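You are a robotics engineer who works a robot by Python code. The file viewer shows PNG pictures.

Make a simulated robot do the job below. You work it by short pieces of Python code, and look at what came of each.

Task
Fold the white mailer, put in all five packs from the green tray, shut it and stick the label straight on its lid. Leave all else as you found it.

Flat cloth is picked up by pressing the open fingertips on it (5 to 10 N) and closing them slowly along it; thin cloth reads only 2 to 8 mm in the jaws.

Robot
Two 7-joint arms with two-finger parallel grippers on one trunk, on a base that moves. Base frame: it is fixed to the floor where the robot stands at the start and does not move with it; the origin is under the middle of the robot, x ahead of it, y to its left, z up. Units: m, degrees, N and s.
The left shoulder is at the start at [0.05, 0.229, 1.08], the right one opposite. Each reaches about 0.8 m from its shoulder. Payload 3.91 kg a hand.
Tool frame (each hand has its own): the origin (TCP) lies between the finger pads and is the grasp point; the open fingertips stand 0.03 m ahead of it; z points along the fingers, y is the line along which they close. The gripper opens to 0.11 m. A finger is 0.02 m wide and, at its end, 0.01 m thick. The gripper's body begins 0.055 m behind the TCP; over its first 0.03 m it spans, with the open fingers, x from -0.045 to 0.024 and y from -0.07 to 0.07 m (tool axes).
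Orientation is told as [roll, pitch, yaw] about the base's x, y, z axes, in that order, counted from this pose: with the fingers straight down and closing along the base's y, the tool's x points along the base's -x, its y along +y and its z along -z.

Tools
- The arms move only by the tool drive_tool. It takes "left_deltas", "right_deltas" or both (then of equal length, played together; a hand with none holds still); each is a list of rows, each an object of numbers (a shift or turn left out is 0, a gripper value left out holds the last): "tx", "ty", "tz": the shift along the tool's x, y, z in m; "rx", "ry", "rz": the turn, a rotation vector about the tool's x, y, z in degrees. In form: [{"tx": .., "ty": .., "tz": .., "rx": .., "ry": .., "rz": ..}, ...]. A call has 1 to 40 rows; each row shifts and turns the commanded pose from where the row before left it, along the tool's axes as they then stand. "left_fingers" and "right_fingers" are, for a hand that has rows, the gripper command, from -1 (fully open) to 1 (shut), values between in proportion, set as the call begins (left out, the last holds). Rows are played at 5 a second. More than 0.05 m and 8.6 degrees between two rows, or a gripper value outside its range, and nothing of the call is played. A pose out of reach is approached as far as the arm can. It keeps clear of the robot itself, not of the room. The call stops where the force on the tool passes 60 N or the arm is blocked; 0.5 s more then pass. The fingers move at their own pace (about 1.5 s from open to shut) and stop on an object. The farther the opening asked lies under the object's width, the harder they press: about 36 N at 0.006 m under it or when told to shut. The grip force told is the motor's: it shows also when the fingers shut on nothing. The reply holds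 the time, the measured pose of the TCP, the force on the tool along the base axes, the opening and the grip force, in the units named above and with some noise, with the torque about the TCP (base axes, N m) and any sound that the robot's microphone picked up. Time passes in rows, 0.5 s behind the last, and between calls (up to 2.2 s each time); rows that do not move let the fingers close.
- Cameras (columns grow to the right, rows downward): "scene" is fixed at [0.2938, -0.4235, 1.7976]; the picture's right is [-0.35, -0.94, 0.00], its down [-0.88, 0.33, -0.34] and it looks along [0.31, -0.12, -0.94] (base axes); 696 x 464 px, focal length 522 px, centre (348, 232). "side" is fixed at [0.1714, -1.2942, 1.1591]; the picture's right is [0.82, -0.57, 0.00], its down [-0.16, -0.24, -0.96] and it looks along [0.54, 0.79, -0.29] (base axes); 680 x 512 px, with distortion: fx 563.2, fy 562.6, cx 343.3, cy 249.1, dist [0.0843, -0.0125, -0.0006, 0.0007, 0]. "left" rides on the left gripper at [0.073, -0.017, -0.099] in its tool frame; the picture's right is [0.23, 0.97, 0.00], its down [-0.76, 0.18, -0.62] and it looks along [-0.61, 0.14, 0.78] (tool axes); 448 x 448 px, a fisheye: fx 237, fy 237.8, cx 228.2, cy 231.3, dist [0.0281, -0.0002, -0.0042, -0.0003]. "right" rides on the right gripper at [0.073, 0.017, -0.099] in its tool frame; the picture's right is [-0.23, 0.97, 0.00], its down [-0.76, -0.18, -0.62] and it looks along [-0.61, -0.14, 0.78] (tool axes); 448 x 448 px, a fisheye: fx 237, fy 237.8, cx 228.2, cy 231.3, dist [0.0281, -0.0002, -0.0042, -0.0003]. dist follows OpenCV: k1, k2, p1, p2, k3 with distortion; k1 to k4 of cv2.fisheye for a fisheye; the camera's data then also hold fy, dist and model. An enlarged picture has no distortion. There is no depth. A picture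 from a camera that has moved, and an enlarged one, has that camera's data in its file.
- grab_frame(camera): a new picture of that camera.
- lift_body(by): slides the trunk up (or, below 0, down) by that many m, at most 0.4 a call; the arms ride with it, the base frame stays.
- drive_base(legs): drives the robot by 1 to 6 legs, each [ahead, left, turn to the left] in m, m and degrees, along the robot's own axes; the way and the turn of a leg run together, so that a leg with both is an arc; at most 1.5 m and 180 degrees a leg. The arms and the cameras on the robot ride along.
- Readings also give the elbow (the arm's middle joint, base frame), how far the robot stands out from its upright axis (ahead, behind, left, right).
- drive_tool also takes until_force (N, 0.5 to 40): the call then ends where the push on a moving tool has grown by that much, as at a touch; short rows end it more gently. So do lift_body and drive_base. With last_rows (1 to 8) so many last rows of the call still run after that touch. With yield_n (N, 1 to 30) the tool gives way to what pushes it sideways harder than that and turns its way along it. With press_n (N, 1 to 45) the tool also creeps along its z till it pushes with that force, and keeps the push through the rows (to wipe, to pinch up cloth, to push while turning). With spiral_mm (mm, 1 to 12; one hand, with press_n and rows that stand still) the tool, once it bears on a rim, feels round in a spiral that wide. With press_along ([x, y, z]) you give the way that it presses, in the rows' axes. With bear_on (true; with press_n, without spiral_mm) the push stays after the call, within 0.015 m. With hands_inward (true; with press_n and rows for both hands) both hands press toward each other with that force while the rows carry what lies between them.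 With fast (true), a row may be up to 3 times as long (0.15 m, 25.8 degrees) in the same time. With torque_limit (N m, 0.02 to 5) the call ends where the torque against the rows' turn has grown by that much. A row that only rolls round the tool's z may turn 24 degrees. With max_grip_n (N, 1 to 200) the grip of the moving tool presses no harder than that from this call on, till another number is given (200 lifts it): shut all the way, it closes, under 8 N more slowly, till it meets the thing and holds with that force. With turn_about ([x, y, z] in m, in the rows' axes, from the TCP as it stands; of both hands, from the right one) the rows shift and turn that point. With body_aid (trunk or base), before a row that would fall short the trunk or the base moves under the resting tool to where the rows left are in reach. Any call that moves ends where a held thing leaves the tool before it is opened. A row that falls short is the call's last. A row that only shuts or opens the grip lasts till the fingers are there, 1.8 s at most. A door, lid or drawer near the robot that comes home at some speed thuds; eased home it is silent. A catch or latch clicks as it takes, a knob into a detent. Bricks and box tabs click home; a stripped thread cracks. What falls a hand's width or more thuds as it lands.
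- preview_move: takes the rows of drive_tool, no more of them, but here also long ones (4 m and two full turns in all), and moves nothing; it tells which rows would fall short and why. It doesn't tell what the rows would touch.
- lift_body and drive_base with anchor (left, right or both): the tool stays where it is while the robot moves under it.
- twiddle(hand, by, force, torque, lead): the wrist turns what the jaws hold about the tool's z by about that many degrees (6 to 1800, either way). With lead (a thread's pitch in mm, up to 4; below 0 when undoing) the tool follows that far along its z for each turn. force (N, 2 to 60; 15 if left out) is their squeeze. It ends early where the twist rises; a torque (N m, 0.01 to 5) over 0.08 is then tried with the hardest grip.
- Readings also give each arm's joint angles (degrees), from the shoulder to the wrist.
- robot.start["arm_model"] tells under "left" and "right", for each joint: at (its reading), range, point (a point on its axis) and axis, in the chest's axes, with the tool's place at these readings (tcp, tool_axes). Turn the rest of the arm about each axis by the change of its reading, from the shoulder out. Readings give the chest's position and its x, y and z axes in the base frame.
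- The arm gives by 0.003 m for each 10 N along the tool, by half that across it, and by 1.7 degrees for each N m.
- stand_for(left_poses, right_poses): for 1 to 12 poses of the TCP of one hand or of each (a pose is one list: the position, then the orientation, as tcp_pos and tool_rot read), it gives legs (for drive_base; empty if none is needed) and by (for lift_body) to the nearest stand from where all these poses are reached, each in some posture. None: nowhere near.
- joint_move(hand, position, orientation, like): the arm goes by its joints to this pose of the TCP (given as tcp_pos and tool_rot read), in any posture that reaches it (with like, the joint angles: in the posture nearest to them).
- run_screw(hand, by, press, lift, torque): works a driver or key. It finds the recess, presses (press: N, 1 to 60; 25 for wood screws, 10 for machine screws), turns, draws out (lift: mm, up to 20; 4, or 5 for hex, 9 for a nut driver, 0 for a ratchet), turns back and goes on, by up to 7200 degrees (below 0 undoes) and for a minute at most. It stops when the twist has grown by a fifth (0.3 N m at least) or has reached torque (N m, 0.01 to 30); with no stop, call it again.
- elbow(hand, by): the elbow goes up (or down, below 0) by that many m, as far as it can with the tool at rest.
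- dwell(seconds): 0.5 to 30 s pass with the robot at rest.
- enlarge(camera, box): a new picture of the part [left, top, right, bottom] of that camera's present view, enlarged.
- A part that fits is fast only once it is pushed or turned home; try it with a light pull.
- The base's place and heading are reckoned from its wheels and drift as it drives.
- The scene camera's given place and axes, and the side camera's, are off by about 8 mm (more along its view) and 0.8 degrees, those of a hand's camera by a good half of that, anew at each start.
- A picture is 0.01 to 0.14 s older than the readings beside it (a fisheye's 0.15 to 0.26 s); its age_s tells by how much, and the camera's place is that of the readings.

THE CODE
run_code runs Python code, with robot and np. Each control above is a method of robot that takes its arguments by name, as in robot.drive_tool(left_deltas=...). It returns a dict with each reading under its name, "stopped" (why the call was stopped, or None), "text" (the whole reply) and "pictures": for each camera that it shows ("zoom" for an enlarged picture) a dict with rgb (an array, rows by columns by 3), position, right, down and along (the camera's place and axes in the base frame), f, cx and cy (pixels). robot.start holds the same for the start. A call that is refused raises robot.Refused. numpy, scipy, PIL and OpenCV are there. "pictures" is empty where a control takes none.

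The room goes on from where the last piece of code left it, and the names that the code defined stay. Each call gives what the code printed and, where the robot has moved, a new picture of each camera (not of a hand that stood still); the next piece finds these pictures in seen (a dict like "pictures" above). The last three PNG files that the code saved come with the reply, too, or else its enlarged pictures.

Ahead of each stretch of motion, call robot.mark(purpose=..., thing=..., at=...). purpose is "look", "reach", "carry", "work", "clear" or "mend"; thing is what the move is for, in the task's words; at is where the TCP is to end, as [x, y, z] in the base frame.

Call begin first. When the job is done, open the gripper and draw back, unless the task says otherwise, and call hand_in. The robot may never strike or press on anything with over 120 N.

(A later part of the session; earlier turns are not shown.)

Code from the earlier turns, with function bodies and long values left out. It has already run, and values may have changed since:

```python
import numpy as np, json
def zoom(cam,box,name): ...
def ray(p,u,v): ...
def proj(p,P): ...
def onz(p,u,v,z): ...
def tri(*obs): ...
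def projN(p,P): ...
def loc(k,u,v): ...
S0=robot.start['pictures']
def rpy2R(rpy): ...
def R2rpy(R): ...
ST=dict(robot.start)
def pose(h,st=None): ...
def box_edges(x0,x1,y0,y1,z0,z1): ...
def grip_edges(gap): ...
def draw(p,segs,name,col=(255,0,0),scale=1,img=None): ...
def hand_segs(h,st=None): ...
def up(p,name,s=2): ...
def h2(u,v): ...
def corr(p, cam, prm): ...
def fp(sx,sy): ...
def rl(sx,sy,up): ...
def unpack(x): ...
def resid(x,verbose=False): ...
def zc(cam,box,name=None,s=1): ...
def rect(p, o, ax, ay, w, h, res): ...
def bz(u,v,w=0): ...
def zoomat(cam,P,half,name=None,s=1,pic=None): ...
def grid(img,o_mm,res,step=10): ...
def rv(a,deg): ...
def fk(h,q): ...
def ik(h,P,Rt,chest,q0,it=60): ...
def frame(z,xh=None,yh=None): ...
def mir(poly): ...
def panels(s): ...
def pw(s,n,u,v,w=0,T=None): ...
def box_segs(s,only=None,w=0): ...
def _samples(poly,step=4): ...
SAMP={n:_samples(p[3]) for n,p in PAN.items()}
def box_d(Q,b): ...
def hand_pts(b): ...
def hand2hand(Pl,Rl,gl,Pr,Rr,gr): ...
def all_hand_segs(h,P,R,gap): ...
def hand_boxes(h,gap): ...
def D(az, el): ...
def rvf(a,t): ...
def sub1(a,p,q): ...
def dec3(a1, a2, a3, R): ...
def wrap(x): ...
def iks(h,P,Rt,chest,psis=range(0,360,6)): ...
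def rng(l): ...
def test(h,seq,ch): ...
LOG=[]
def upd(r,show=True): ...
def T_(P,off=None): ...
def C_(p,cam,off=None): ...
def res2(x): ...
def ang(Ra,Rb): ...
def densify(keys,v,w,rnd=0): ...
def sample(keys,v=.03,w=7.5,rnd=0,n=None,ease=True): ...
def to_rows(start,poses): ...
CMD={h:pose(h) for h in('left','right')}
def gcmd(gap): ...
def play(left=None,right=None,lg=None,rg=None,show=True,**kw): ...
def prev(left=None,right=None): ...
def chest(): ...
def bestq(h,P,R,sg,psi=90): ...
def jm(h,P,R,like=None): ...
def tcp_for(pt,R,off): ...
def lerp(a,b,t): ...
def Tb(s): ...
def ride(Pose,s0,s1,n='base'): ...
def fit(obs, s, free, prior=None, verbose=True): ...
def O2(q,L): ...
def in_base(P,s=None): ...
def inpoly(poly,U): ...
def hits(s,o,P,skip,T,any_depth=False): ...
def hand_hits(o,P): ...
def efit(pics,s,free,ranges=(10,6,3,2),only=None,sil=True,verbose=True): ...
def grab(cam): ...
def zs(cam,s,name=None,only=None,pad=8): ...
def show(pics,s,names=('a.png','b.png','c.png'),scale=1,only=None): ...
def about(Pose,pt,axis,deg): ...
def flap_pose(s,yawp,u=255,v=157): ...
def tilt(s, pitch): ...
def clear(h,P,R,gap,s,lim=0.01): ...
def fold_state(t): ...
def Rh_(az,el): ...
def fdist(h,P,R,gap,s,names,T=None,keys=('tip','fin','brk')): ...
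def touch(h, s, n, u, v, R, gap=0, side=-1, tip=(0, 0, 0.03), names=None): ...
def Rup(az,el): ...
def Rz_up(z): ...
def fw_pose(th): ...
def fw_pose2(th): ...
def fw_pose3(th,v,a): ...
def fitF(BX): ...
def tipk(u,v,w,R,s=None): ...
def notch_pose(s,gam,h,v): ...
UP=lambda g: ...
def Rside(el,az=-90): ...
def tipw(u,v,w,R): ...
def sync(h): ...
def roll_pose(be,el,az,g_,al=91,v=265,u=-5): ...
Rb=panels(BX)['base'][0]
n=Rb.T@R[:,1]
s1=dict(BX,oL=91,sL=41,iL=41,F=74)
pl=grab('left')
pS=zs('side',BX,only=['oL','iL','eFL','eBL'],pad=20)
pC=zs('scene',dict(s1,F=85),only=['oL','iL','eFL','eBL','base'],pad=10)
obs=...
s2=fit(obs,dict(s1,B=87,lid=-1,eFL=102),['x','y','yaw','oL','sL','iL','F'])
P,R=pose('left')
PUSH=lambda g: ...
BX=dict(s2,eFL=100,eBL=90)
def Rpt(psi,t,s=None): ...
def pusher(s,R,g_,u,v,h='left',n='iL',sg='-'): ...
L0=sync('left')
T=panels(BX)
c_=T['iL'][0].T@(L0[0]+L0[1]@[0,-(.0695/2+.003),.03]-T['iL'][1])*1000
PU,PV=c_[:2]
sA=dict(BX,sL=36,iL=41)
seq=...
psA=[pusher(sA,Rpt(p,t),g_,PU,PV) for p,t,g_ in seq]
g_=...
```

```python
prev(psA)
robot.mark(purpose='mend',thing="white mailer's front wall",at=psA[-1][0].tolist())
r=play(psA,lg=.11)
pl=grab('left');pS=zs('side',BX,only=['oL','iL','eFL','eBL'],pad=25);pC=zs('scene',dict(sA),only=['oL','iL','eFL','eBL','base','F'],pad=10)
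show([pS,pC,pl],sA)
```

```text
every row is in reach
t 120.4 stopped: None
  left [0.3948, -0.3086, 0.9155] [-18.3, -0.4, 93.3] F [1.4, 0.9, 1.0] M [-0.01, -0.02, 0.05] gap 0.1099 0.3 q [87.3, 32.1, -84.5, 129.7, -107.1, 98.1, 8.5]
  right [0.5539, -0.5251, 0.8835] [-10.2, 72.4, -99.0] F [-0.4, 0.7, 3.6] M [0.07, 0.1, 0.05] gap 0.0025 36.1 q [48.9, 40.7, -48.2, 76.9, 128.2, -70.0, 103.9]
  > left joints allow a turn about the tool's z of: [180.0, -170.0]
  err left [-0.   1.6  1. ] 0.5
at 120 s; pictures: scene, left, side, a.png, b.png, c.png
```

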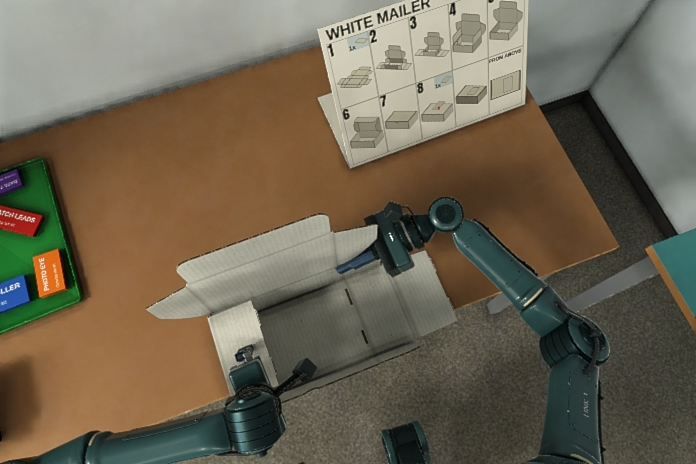

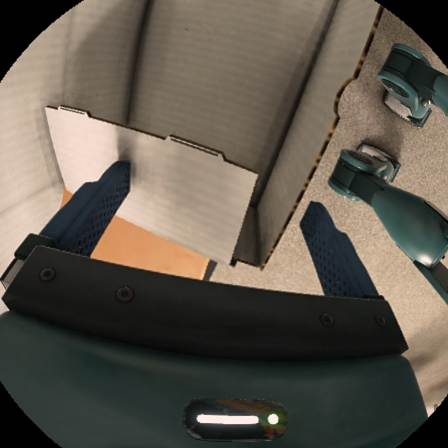

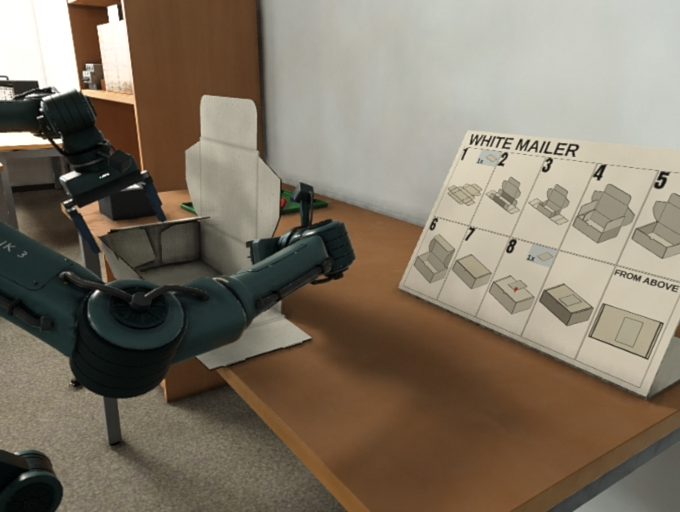

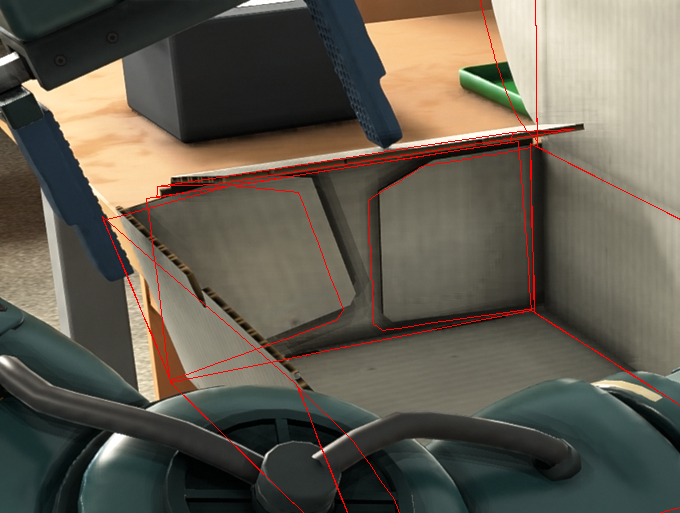

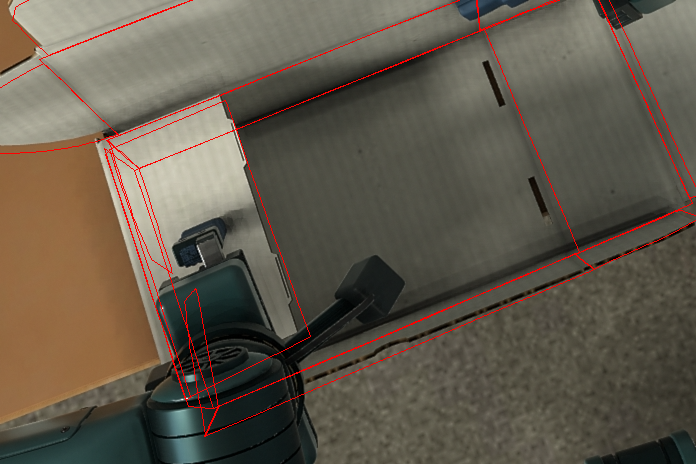

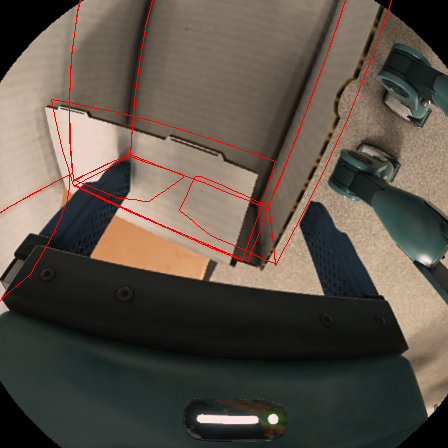

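```python
obs=[(pl,46,106,'iL',75.5,297.5,-1.5),(pl,257,175,'iL',-75.5,297.5,-1.5),(pl,262,268,'F',-163.5,125,0),(pl,232,264,'oL',-82.5,210.5,-1.5),(pl,335,97,'F',-153.5,0,0),
(pS,583,124,'iL',75.5,297.5,-1.5),(pS,162,189,'oL',-82.5,210.5,0),(pS,118,208,'F',-163.5,125,0),(pC,486,62,'base',59.5,-121,1.5),(pC,549,222,'base',-59.5,-121,1.5),(pC,218,94,'iL',75.5,297.5,-1.5)]
BX=fit(obs,dict(sA),['x','y','yaw','oL','sL','iL','F'])
L0=sync('left');T=panels(BX);c_=T['iL'][0].T@(L0[0]+L0[1]@[0,-(.055+.003),.03]-T['iL'][1])*1000;print(c_);PU,PV=c_[:2]
print(clear('left',*L0,.11,BX,.02))
Rq=L0[1]
for g_ in(.1,.095,.09,.085):
    p=pusher(dict(BX,oL=90),Rq,g_,PU,PV);print(g_,[(f,round(fdist('left',*p,g_,dict(BX,F=f),['F'])*1000,1)) for f in(80,84,88,91)])
```

```text
{'x': 0.4658, 'y': -0.3846, 'yaw': 0.6423, 'oL': 88.8179, 'sL': 28.3059, 'iL': 50.9954, 'F': 76.1484} [ 0.1 -0.8 -0.4 -0.2 -0.5 -0.3  1.   1.3  3.3 -1.8  0.4 -0.1  0.5  1.1
  0.4  0.8 -0.9  0.1 -0.9  2.3 -1.3 -0.2]
[ -5.7708 266.146   -4.7021]
{'tip+/F': 11.5, 'tip-/iL': 1.0}
0.1 [(80, np.float64(6.9)), (84, np.float64(11.8)), (88, np.float64(16.6)), (91, np.float64(20.2))]
0.095 [(80, np.float64(1.9)), (84, np.float64(6.9)), (88, np.float64(11.9)), (91, np.float64(15.5))]
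0.09 [(80, np.float64(-2.4)), (84, np.float64(2.0)), (88, np.float64(7.1)), (91, np.float64(10.9))]
0.085 [(80, np.float64(-6.5)), (84, np.float64(-2.1)), (88, np.float64(2.4)), (91, np.float64(6.1))]
at 120 s; pictures: none, as the robot has not moved
```

```python
GQ=.082
def st_be(be): 
    f=np.interp(be,[79,135],[.40,.48]);return dict(BX,oL=90,sL=be*f,iL=be*(1-f),F=88,eFL=90)
ks=[pusher(st_be(be),Rq,GQ,PU,PV) for be in(79,90,105,120,135)]
for be,k in zip((79,90,105,120,135),ks): print(be,np.round(in_base(k[0])),clear('left',*k,GQ,st_be(be),.012))
ps=sample([L0,ks[0]],n=3,ease=False)+[ks[0]]+sample(ks,v=.005,ease=False)
robot.mark(purpose='work',thing="white mailer's left side wall",at=ps[-1][0].tolist())
r=play(ps,lg=GQ,until_force=10)
s1=st_be(135)
pl=grab('left');pS=zs('side',BX,only=['oL','iL','eFL','eBL'],pad=25);pC=zs('scene',s1,only=['oL','iL','eFL','eBL','base','F'],pad=10)
show([pS,pC,pl],s1)
```

```text
79 [-57.  75. 116.] {'tip+/F': 0.1, 'tip-/iL': 0.1}
90 [-57.  73. 105.] {'tip+/F': 0.2, 'tip-/iL': 0.1}
105 [-57.  72.  93.] {'tip+/F': 0.4, 'fin+/F': 8.5, 'tip-/iL': 0.1}
120 [-57.  74.  83.] {'tip+/F': 0.5, 'fin+/F': 9.0, 'tip+/iL': 11.4, 'tip-/iL': 0.1}
135 [-57.  79.  71.] {'tip+/F': 1.2, 'fin+/F': 9.4, 'tip+/iL': 9.0, 'tip-/iL': 0.1}
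t 123.6 stopped: None
  left [0.4076, -0.308, 0.8734] [-18.1, -0.3, 93.3] F [0.4, -1.0, 1.6] M [0.0, -0.12, -0.02] gap 0.0815 0.7 q [82.7, 33.0, -88.9, 127.2, -114.6, 93.7, 6.2]
  right [0.554, -0.5252, 0.8835] [-10.0, 72.5, -99.0] F [0.4, -1.5, 3.9] M [0.02, 0.07, -0.01] gap 0.0025 35.9 q [48.8, 40.8, -48.2, 76.9, 128.2, -69.8, 103.9]
  > left joints allow a turn about the tool's z of: [190.0, -180.0]
  err left [-0.5 -2.   0.3] 0.2
at 124 s; pictures: scene, left, side, a.png, b.png, c.png
```

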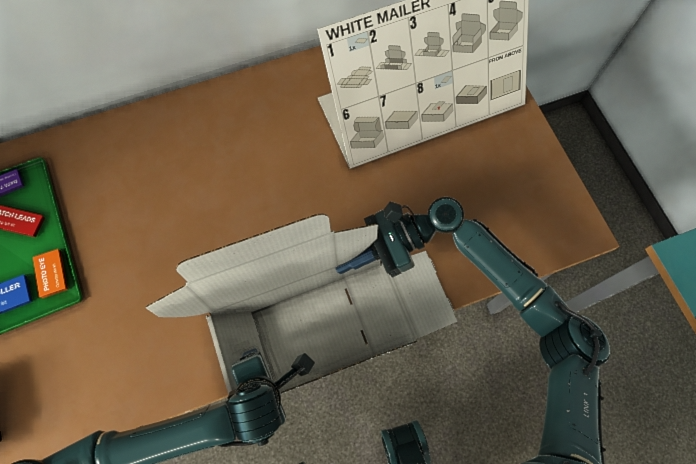

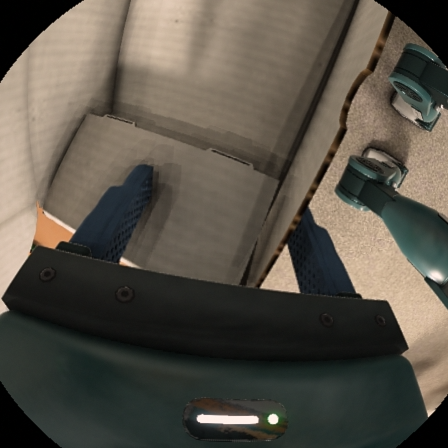

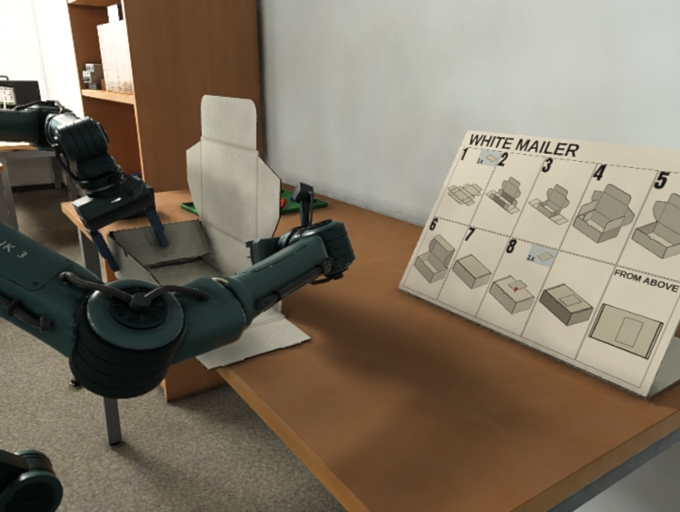

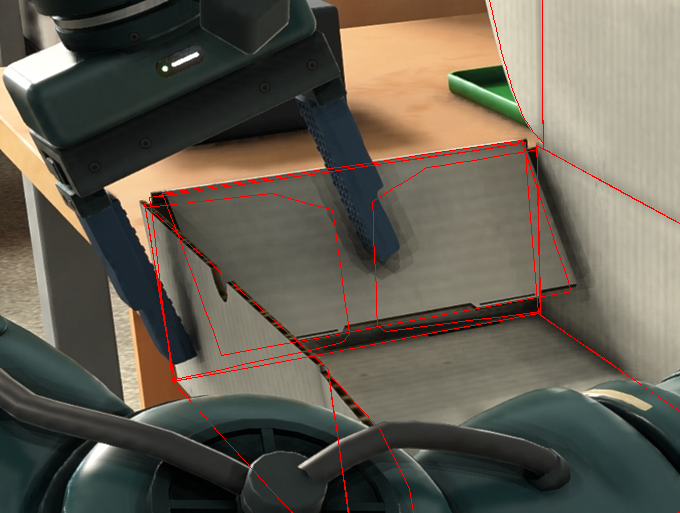

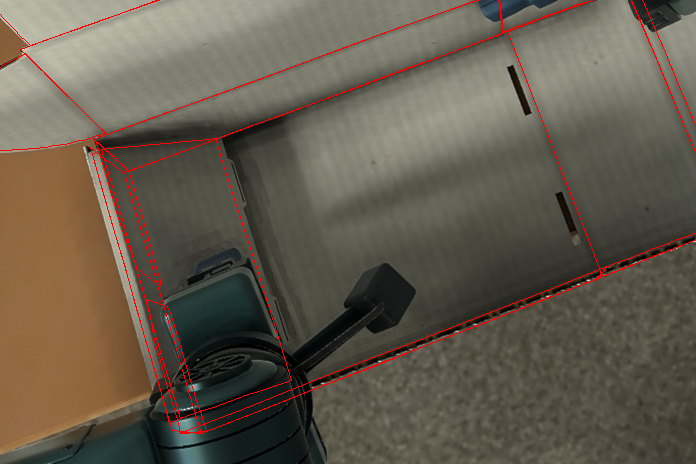

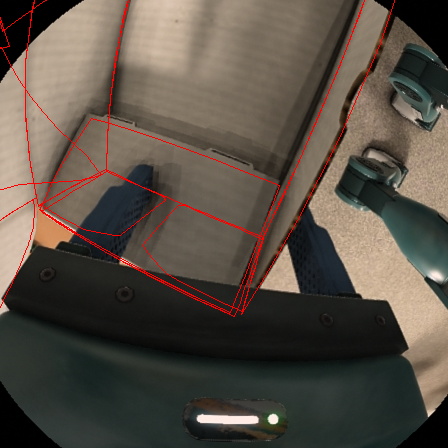

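```python
obs=[(pl,89,113,'iL',75.5,297.5,-1.5),(pl,278,181,'iL',-75.5,297.5,-1.5),(pl,43,211,'sL',78.5,214,-1.5),(pl,338,120,'F',-153.5,0,0),
(pS,576,286,'iL',75.5,297.5,-1.5),(pS,153,193,'oL',-82.5,210.5,0),(pS,141,202,'F',-163.5,125,0),(pC,511,66,'base',59.5,-121,1.5),(pC,578,245,'base',-59.5,-121,1.5),(pC,85,148,'oL',82.5,210.5,-1.5)]
BX=fit(obs,st_be(133),['x','y','yaw','oL','sL','iL','F'])
L0=sync('left');T=panels(BX);c_=T['iL'][0].T@(L0[0]+L0[1]@[0,-(.0408+.003),.03]-T['iL'][1])*1000;print(c_);PU,PV=c_[:2]
print(clear('left',*L0,.0815,BX,.012))
seq=[(90,15,.094),(86,11,.108),(80,8,.11),(73,5,.11),(65,3,.11),(57,2,.11),(49,1,.11),(41,0,.11),(33,0,.11)]
psA=[pusher(BX,Rpt(p,t),g_,PU,PV) for p,t,g_ in seq]
seq2=[(25,0,.098),(18,0,.084),(11,0,.07),(5,0,.058),(1,0,.05),(0,0,.05)]
psB=[pusher(BX,Rpt(p,t),g_,PU,PV) for p,t,g_ in seq2]
for (p,t,g_),ps_ in zip(seq+seq2,psA+psB): print(p,t,np.round(in_base(ps_[0])),clear('left',*ps_,g_,BX,.015))
```

```text
{'x': 0.4666, 'y': -0.3833, 'yaw': 0.2189, 'oL': 89.1836, 'sL': 102.2882, 'iL': 28.1363, 'F': 86.4957} [-0.7 -0.   0.6  0.3 -1.1  0.5  6.9 -9.5  0.9  1.1 -0.4  1.2  0.8  0.7
 -1.4  1.3 -1.3  0.5 -0.6 -0.5]
[ -7.8341 267.0008  -9.1525]
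{'tip+/F': 2.2, 'fin+/F': 9.3, 'tip+/iL': 10.7, 'tip-/iL': 1.3}
90 15 [-64.  79.  71.] {'tip-/iL': 0.1}
86 11 [-69.  84.  74.] {'tip-/iL': 0.1}
80 8 [-68.  91.  76.] {'tip-/iL': 0.1}
73 5 [-66.  97.  80.] {'tip-/iL': 0.2}
65 3 [-62. 105.  82.] {'tip-/iL': 0.1}
57 2 [-57. 112.  83.] {'tip-/iL': 0.1}
49 1 [-52. 118.  84.] {'tip-/iL': 0.1}
41 0 [-46. 124.  85.] {'tip-/iL': 0.2}
33 0 [-39. 129.  84.] {'tip-/iL': 0.1}
25 0 [-30. 128.  84.] {'tip-/iL': 0.1}
18 0 [-22. 124.  83.] {'tip-/iL': 0.2}
11 0 [-15. 119.  82.] {'tip-/iL': 0.2}
5 0 [-11. 114.  82.] {'tip+/oL': 11.3, 'fin+/oL': 11.2, 'tip+/sL': 11.3, 'fin+/sL': 11.2, 'tip-/iL': 0.1}
1 0 [ -8. 110.  82.] {'tip+/eFL': 8.9, 'fin+/eFL': 12.2, 'tip+/eBL': 11.5, 'tip+/oL': 4.2, 'fin+/oL': 4.2, 'tip+/sL': 4.2, 'fin+/sL': 4.2, 'tip+/iL': 11.1, 'fin+/iL': 11.1, 'tip-/iL': 0.1}
0 0 [ -8. 110.  82.] {'tip+/eFL': 9.1, 'fin+/eFL': 12.7, 'tip+/eBL': 10.9, 'tip+/oL': 4.4, 'fin+/oL': 4.4, 'tip+/sL': 4.4, 'fin+/sL': 4.4, 'tip+/iL': 11.3, 'fin+/iL': 11.3, 'tip-/iL': 0.1}
at 124 s; pictures: none, as the robot has not moved
```

```python
obs2=[o for i,o in enumerate(obs) if i!=3]
t=dict(BX)
for it in range(3):
    be=t['sL']+t['iL'];t.update(sL=be/2,iL=be/2);t=fit(obs2,t,['x','y','yaw','oL','iL','F'],verbose=it==2)
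BX=t
T=panels(BX);c_=T['iL'][0].T@(L0[0]+L0[1]@[0,-(.0408+.003),.03]-T['iL'][1])*1000;print(c_,clear('left',*L0,.0815,BX,.012));PU,PV=c_[:2]
psA=[pusher(BX,Rpt(p,t),g_,PU,PV) for p,t,g_ in seq]
psB=[pusher(BX,Rpt(p,t),g_,PU,PV) for p,t,g_ in seq2]
print(clear('left',*psB[-1],.05,BX,.012),[round(ang(a[1],b[1]),1) for a,b in zip([L0]+psA+psB,psA+psB)])
robot.mark(purpose='work',thing="white mailer's left side wall",at=psB[-1][0].tolist())
r=play(psA,lg=.11)
r=play(psB,lg=.05)
pl=grab('left');pS=zs('side',BX,only=['oL','iL','eFL','eBL'],pad=25);pC=zs('scene',BX,only=['oL','iL','eFL','eBL','base','F'],pad=10)
show([pS,pC,pl],BX)
```

```text
{'x': 0.4665, 'y': -0.3846, 'yaw': 0.4528, 'oL': 90.2024, 'iL': 66.2019, 'F': 86.3248} [-1.2  1.   0.8  0.9 -2.7  0.7  0.2  0.  -0.3  2.1  0.2  1.2 -0.5  0.6
  0.1 -0.4  2.  -0.7]
[ -7.3764 267.576   -7.0515] {'tip+/F': 1.6, 'fin+/F': 8.7, 'tip+/iL': 10.4, 'tip-/iL': -1.3}
{'tip+/eFL': 9.0, 'tip+/eBL': 10.7, 'tip+/oL': 5.7, 'fin+/oL': 6.0, 'tip+/sL': 5.8, 'fin+/sL': 6.0, 'tip-/iL': 0.1} [np.float64(4.2), np.float64(5.7), np.float64(6.7), np.float64(7.6), np.float64(8.2), np.float64(8.1), np.float64(8.1), np.float64(8.1), np.float64(8.0), np.float64(8.0), np.float64(7.0), np.float64(7.0), np.float64(6.0), np.float64(4.0), np.float64(1.0)]
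t 125.8 stopped: None
  left [0.4273, -0.2527, 0.8846] [-0.3, 0.0, 33.1] F [0.6, -1.6, 1.6] M [-0.14, -0.09, -0.03] gap 0.1102 0.7 q [85.5, 41.9, -85.7, 116.3, -92.5, 92.4, -72.9]
  right [0.5541, -0.5247, 0.8835] [-10.2, 72.5, -99.4] F [0.4, 1.5, 4.1] M [0.12, 0.05, -0.12] gap 0.0025 36.1 q [48.9, 40.9, -48.1, 77.2, 128.2, -69.6, 104.3]
  > left joints allow a turn about the tool's z of: [100.0, -240.0]
  err left [ 0.8  3.2 -3.1] 0.5
t 127.2 stopped: None
  left [0.458, -0.2723, 0.886] [0.2, 0.0, 0.4] F [0.1, -0.7, 1.2] M [-0.06, -0.05, -0.02] gap 0.0502 1.0 q [85.4, 36.1, -86.6, 107.6, -93.5, 91.9, -108.5]
  right [0.5535, -0.5233, 0.8847] [-10.1, 72.5, -99.3] F [0.4, 1.3, 3.8] M [0.08, 0.06, -0.14] gap 0.0025 36.1 q [48.4, 40.5, -48.2, 76.6, 128.1, -69.5, 103.3]
  > left joints allow a turn about the tool's z of: [60.0, -280.0]
  err left [-0.2  2.3  0.1] 0.2
at 127 s; pictures: scene, left, side, a.png, b.png, c.png
```

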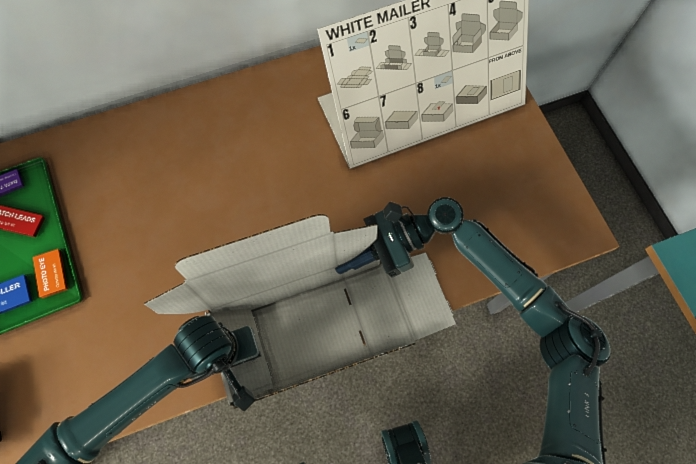

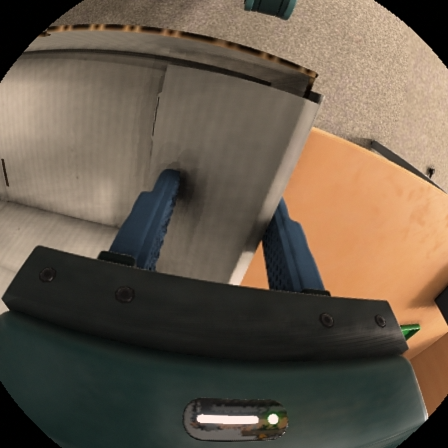

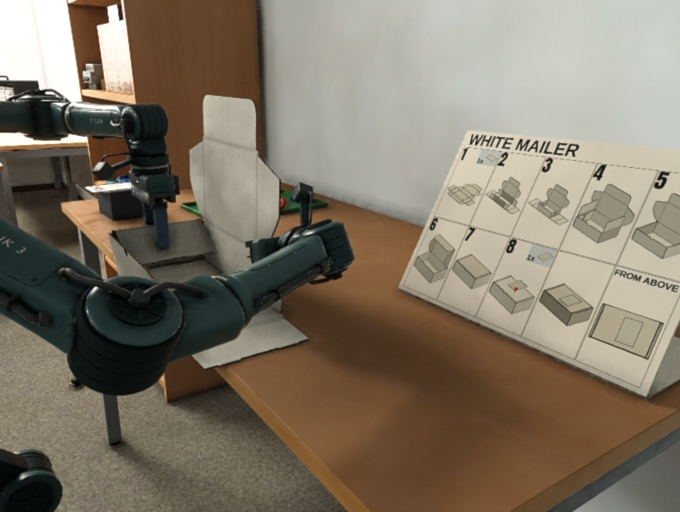

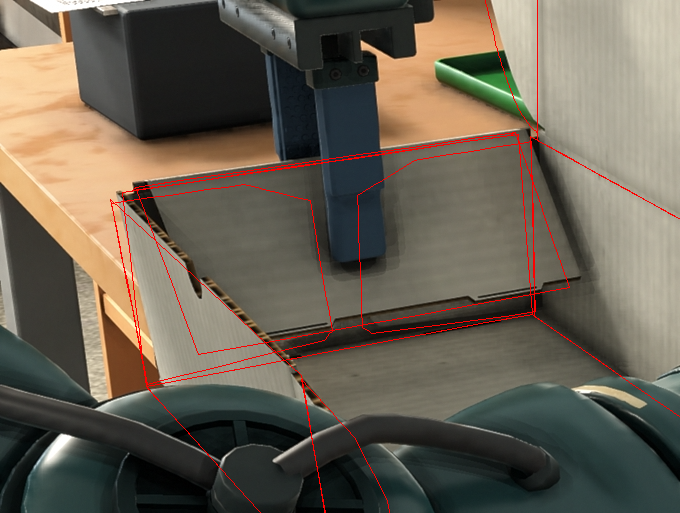

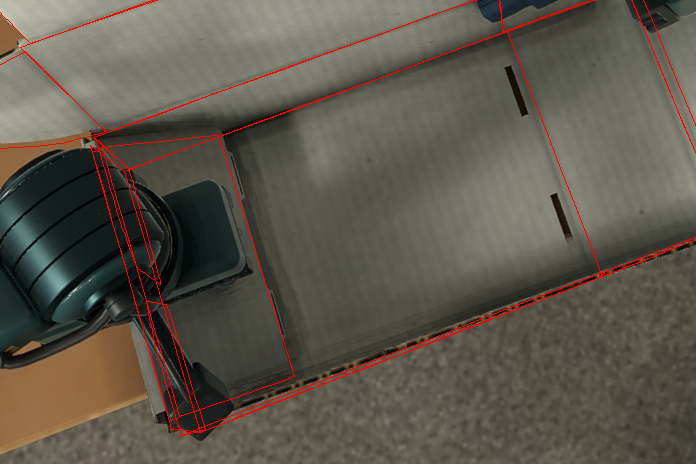

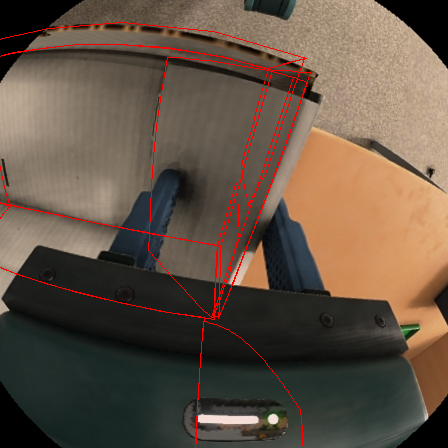

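```python
obs=[(pl,166,65,'iL',-75.5,297.5,-1.5),(pl,321,95,'oL',-82.5,210.5,-1.5),(pl,318,73,'F',-163.5,125,-1),
(pS,581,279,'iL',75.5,297.5,-1.5),(pS,133,183,'oL',-82.5,210.5,0),(pS,118,193,'F',-163.5,125,0),(pC,508,67,'base',59.5,-121,1.5),(pC,570,240,'base',-59.5,-121,1.5),(pC,83,139,'oL',82.5,210.5,-1.5)]
BX=fit(obs,BX,['x','y','yaw','oL','iL','F'])
L0=sync('left');print(in_base(L0[0]),clear('left',*L0,.05,BX,.012))
Rv=Rpt(0,0);u0=in_base(L0[0])[0]
ks=[L0,(pw(BX,'base',u0,113,73),Rv),(pw(BX,'base',u0,119,63),Rv),(pw(BX,'base',u0,124.5,58),Rv)]
ps=sample(ks,n=4,ease=False);ps+=[ps[-1]]*4
robot.mark(purpose='work',thing="white mailer's left side wall",at=ps[-1][0].tolist())
r=play(ps,lg=0,max_grip_n=20)
s1=dict(BX,oL=90,sL=90,iL=90,F=86)
pl=grab('left');pS=zs('side',BX,only=['oL','iL','eFL','eBL'],pad=15);pC=zs('scene',BX,only=['oL','iL','eFL','eBL','base','F'],pad=10)
up(pS,'a.png',2);up(pC,'b.png');zc('left',[170,40,370,240],'c.png',2);pass
```

```text
{'x': 0.47, 'y': -0.3809, 'yaw': -0.6917, 'oL': 90.2717, 'iL': 63.367, 'F': 85.2707} [ 0.4  0.2 -0.2 -0.8 -0.8 -0.7  0.  -0.7  0.7  1.7  0.6  0.9 -1.3 -0.2
  0.   3.4 -0.4 -0.5]
[-13.3 108.5  84.1] {'tip+/eFL': 7.3, 'fin+/eFL': 10.8, 'tip+/oL': 4.2, 'fin+/oL': 4.4, 'tip+/sL': 4.2, 'fin+/sL': 4.4, 'tip+/iL': 10.7, 'fin+/iL': 10.6, 'tip-/iL': -0.9}
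t 129.3 stopped: None
  left [0.4595, -0.2574, 0.8592] [-1.2, 0.1, -0.7] F [1.2, -3.8, 4.4] M [-0.55, 0.03, -0.01] gap 0.0207 20.1 q [83.1, 39.3, -87.2, 108.3, -95.0, 89.2, -112.1]
  right [0.5536, -0.5217, 0.8841] [-10.5, 72.4, -99.5] F [-1.1, 3.2, 4.9] M [0.06, 0.15, -0.15] gap 0.0025 36.3 q [48.9, 40.7, -48.1, 77.4, 128.0, -69.5, 104.6]
  > left joints allow a turn about the tool's z of: [60.0, -280.0]
  err left [ 1.3 -1.1 -0.7] 1.2
at 129 s; pictures: scene, left, side, a.png, b.png, c.png
```

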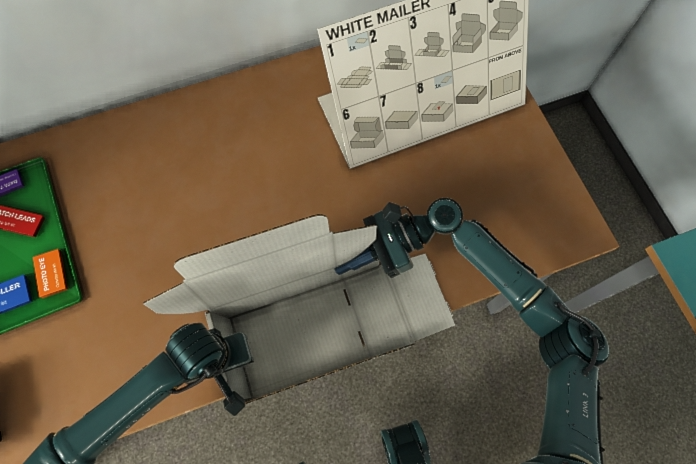

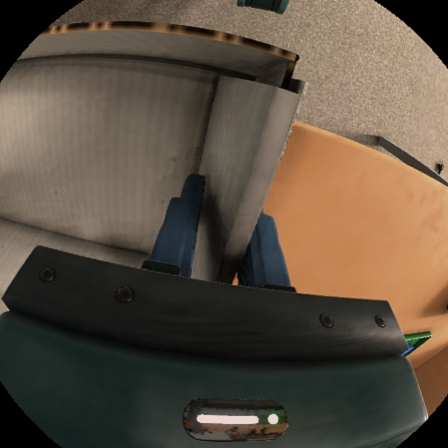

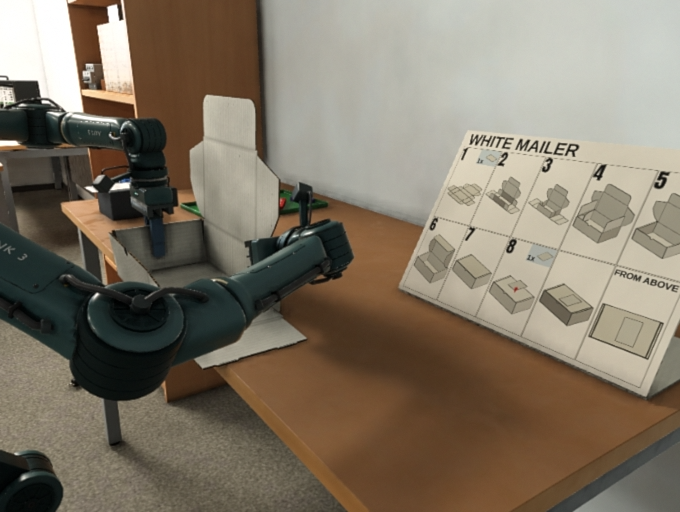

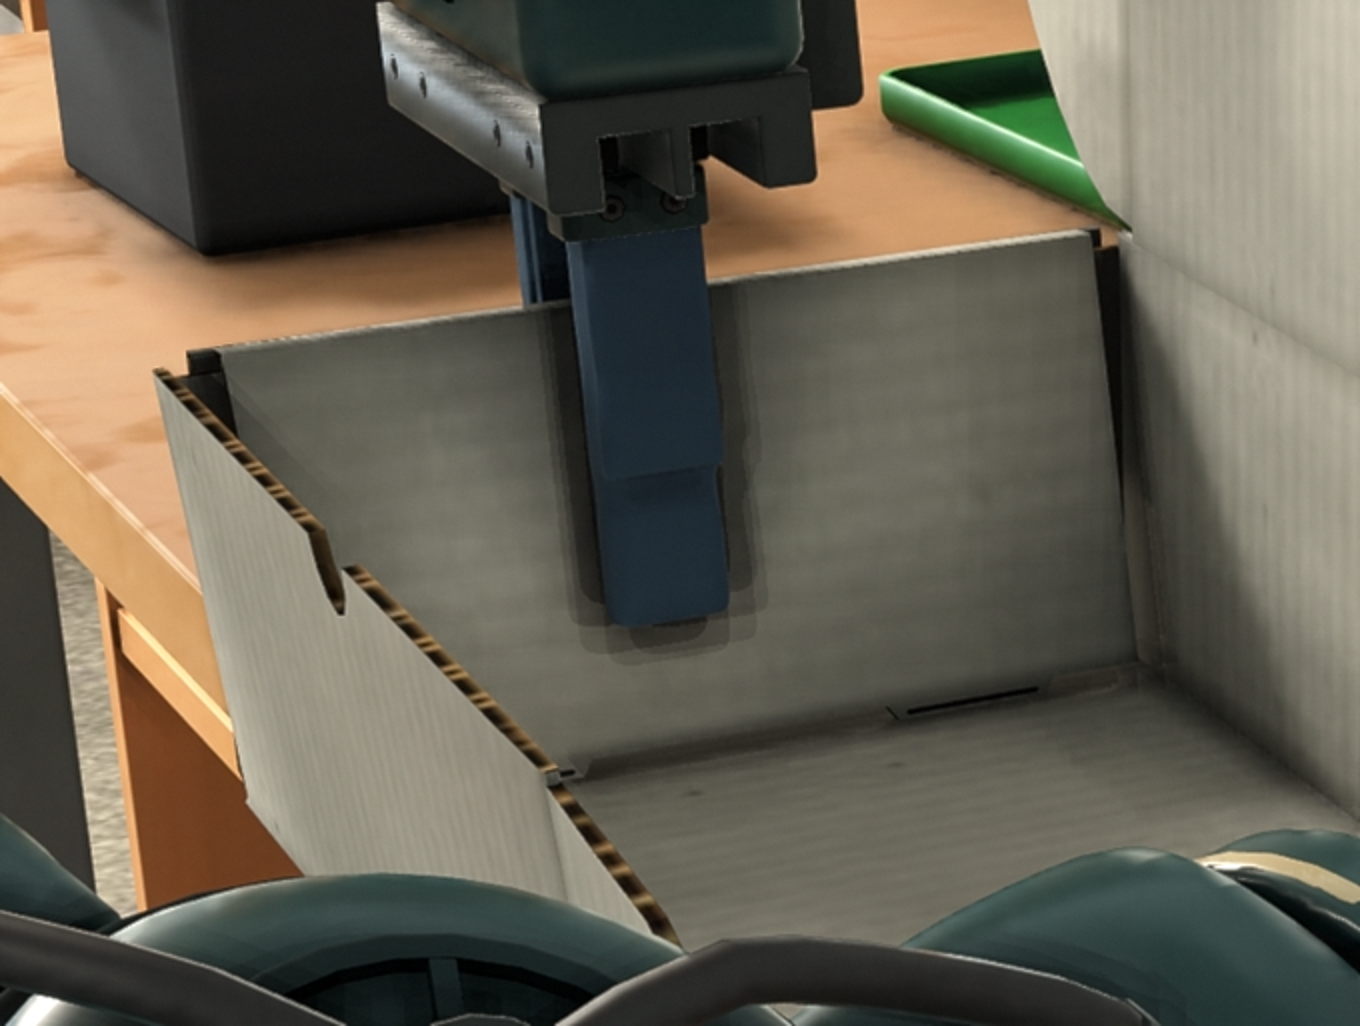

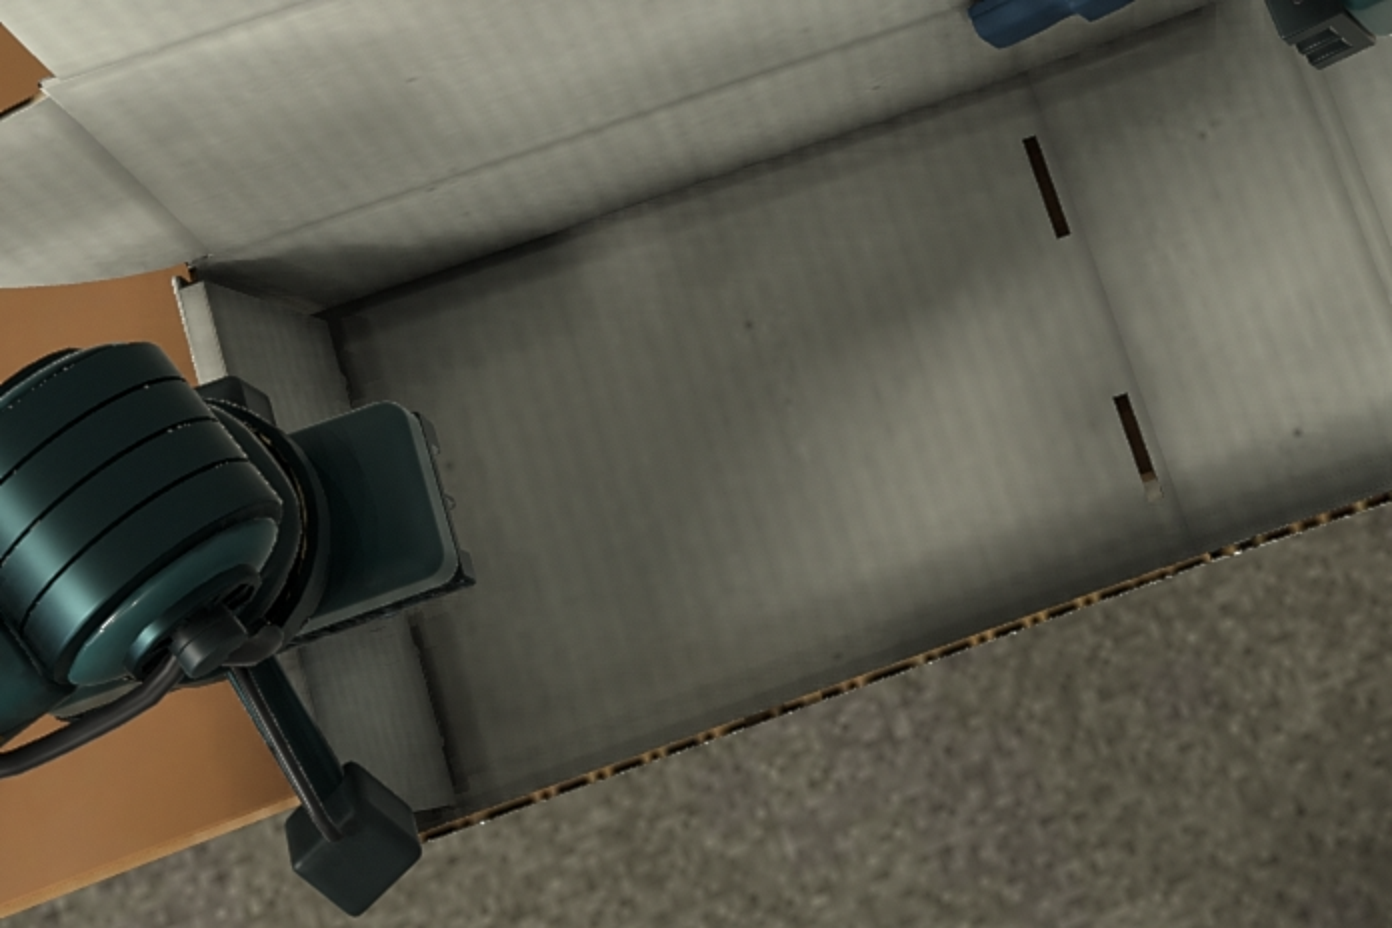

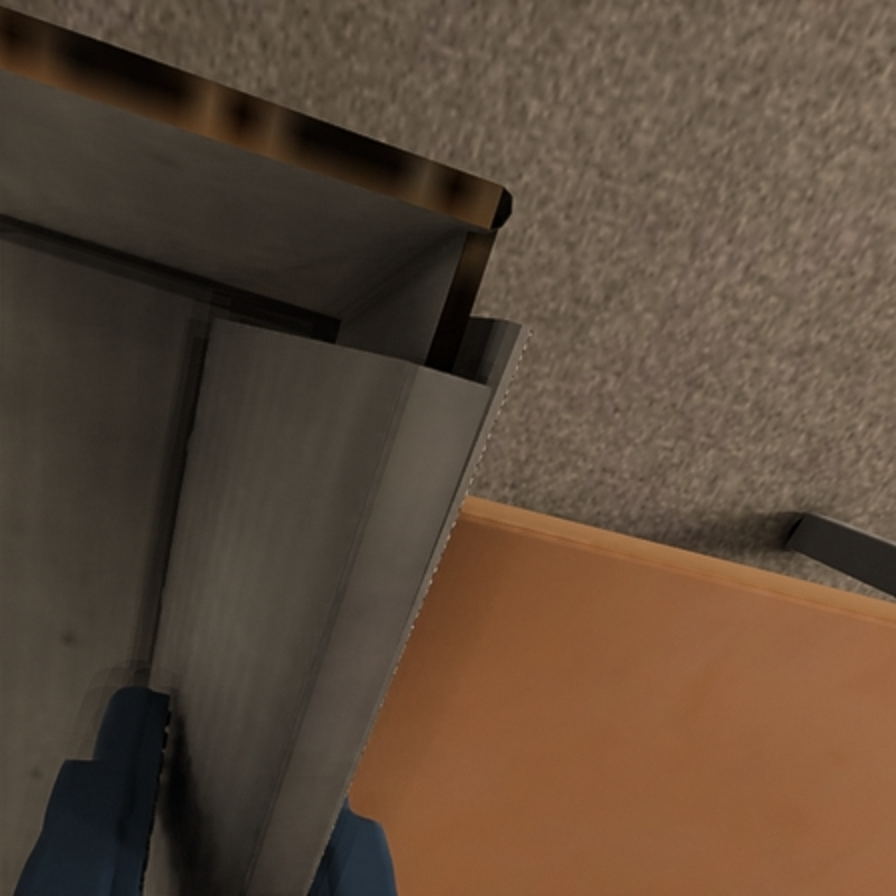

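```python
r=play([CMD['left']]*5,lg=0,max_grip_n=200)
pS=zs('side',BX,only=['oL','iL','eFL','eBL'],pad=15);up(pS,'a.png',2);zc('left',[170,40,370,240],'c.png',2);pass
```

```text
t 130.5 stopped: None
  left [0.4591, -0.2556, 0.8601] [-0.1, 0.0, -0.7] F [0.4, 1.4, 8.1] M [0.09, 0.09, 0.04] gap 0.0089 33.9 q [83.4, 39.1, -87.5, 108.2, -95.3, 90.0, -111.9]
  right [0.5542, -0.5249, 0.8854] [-10.0, 72.4, -99.0] F [-0.1, 0.5, 4.2] M [0.06, 0.07, -0.15] gap 0.0025 36.0 q [48.9, 40.8, -48.0, 77.3, 128.1, -69.6, 104.4]
  > left joints allow a turn about the tool's z of: [60.0, -280.0]
  err left [0.9 0.7 0.2] 0.1
at 131 s; pictures: scene, left, side, a.png, c.png
```

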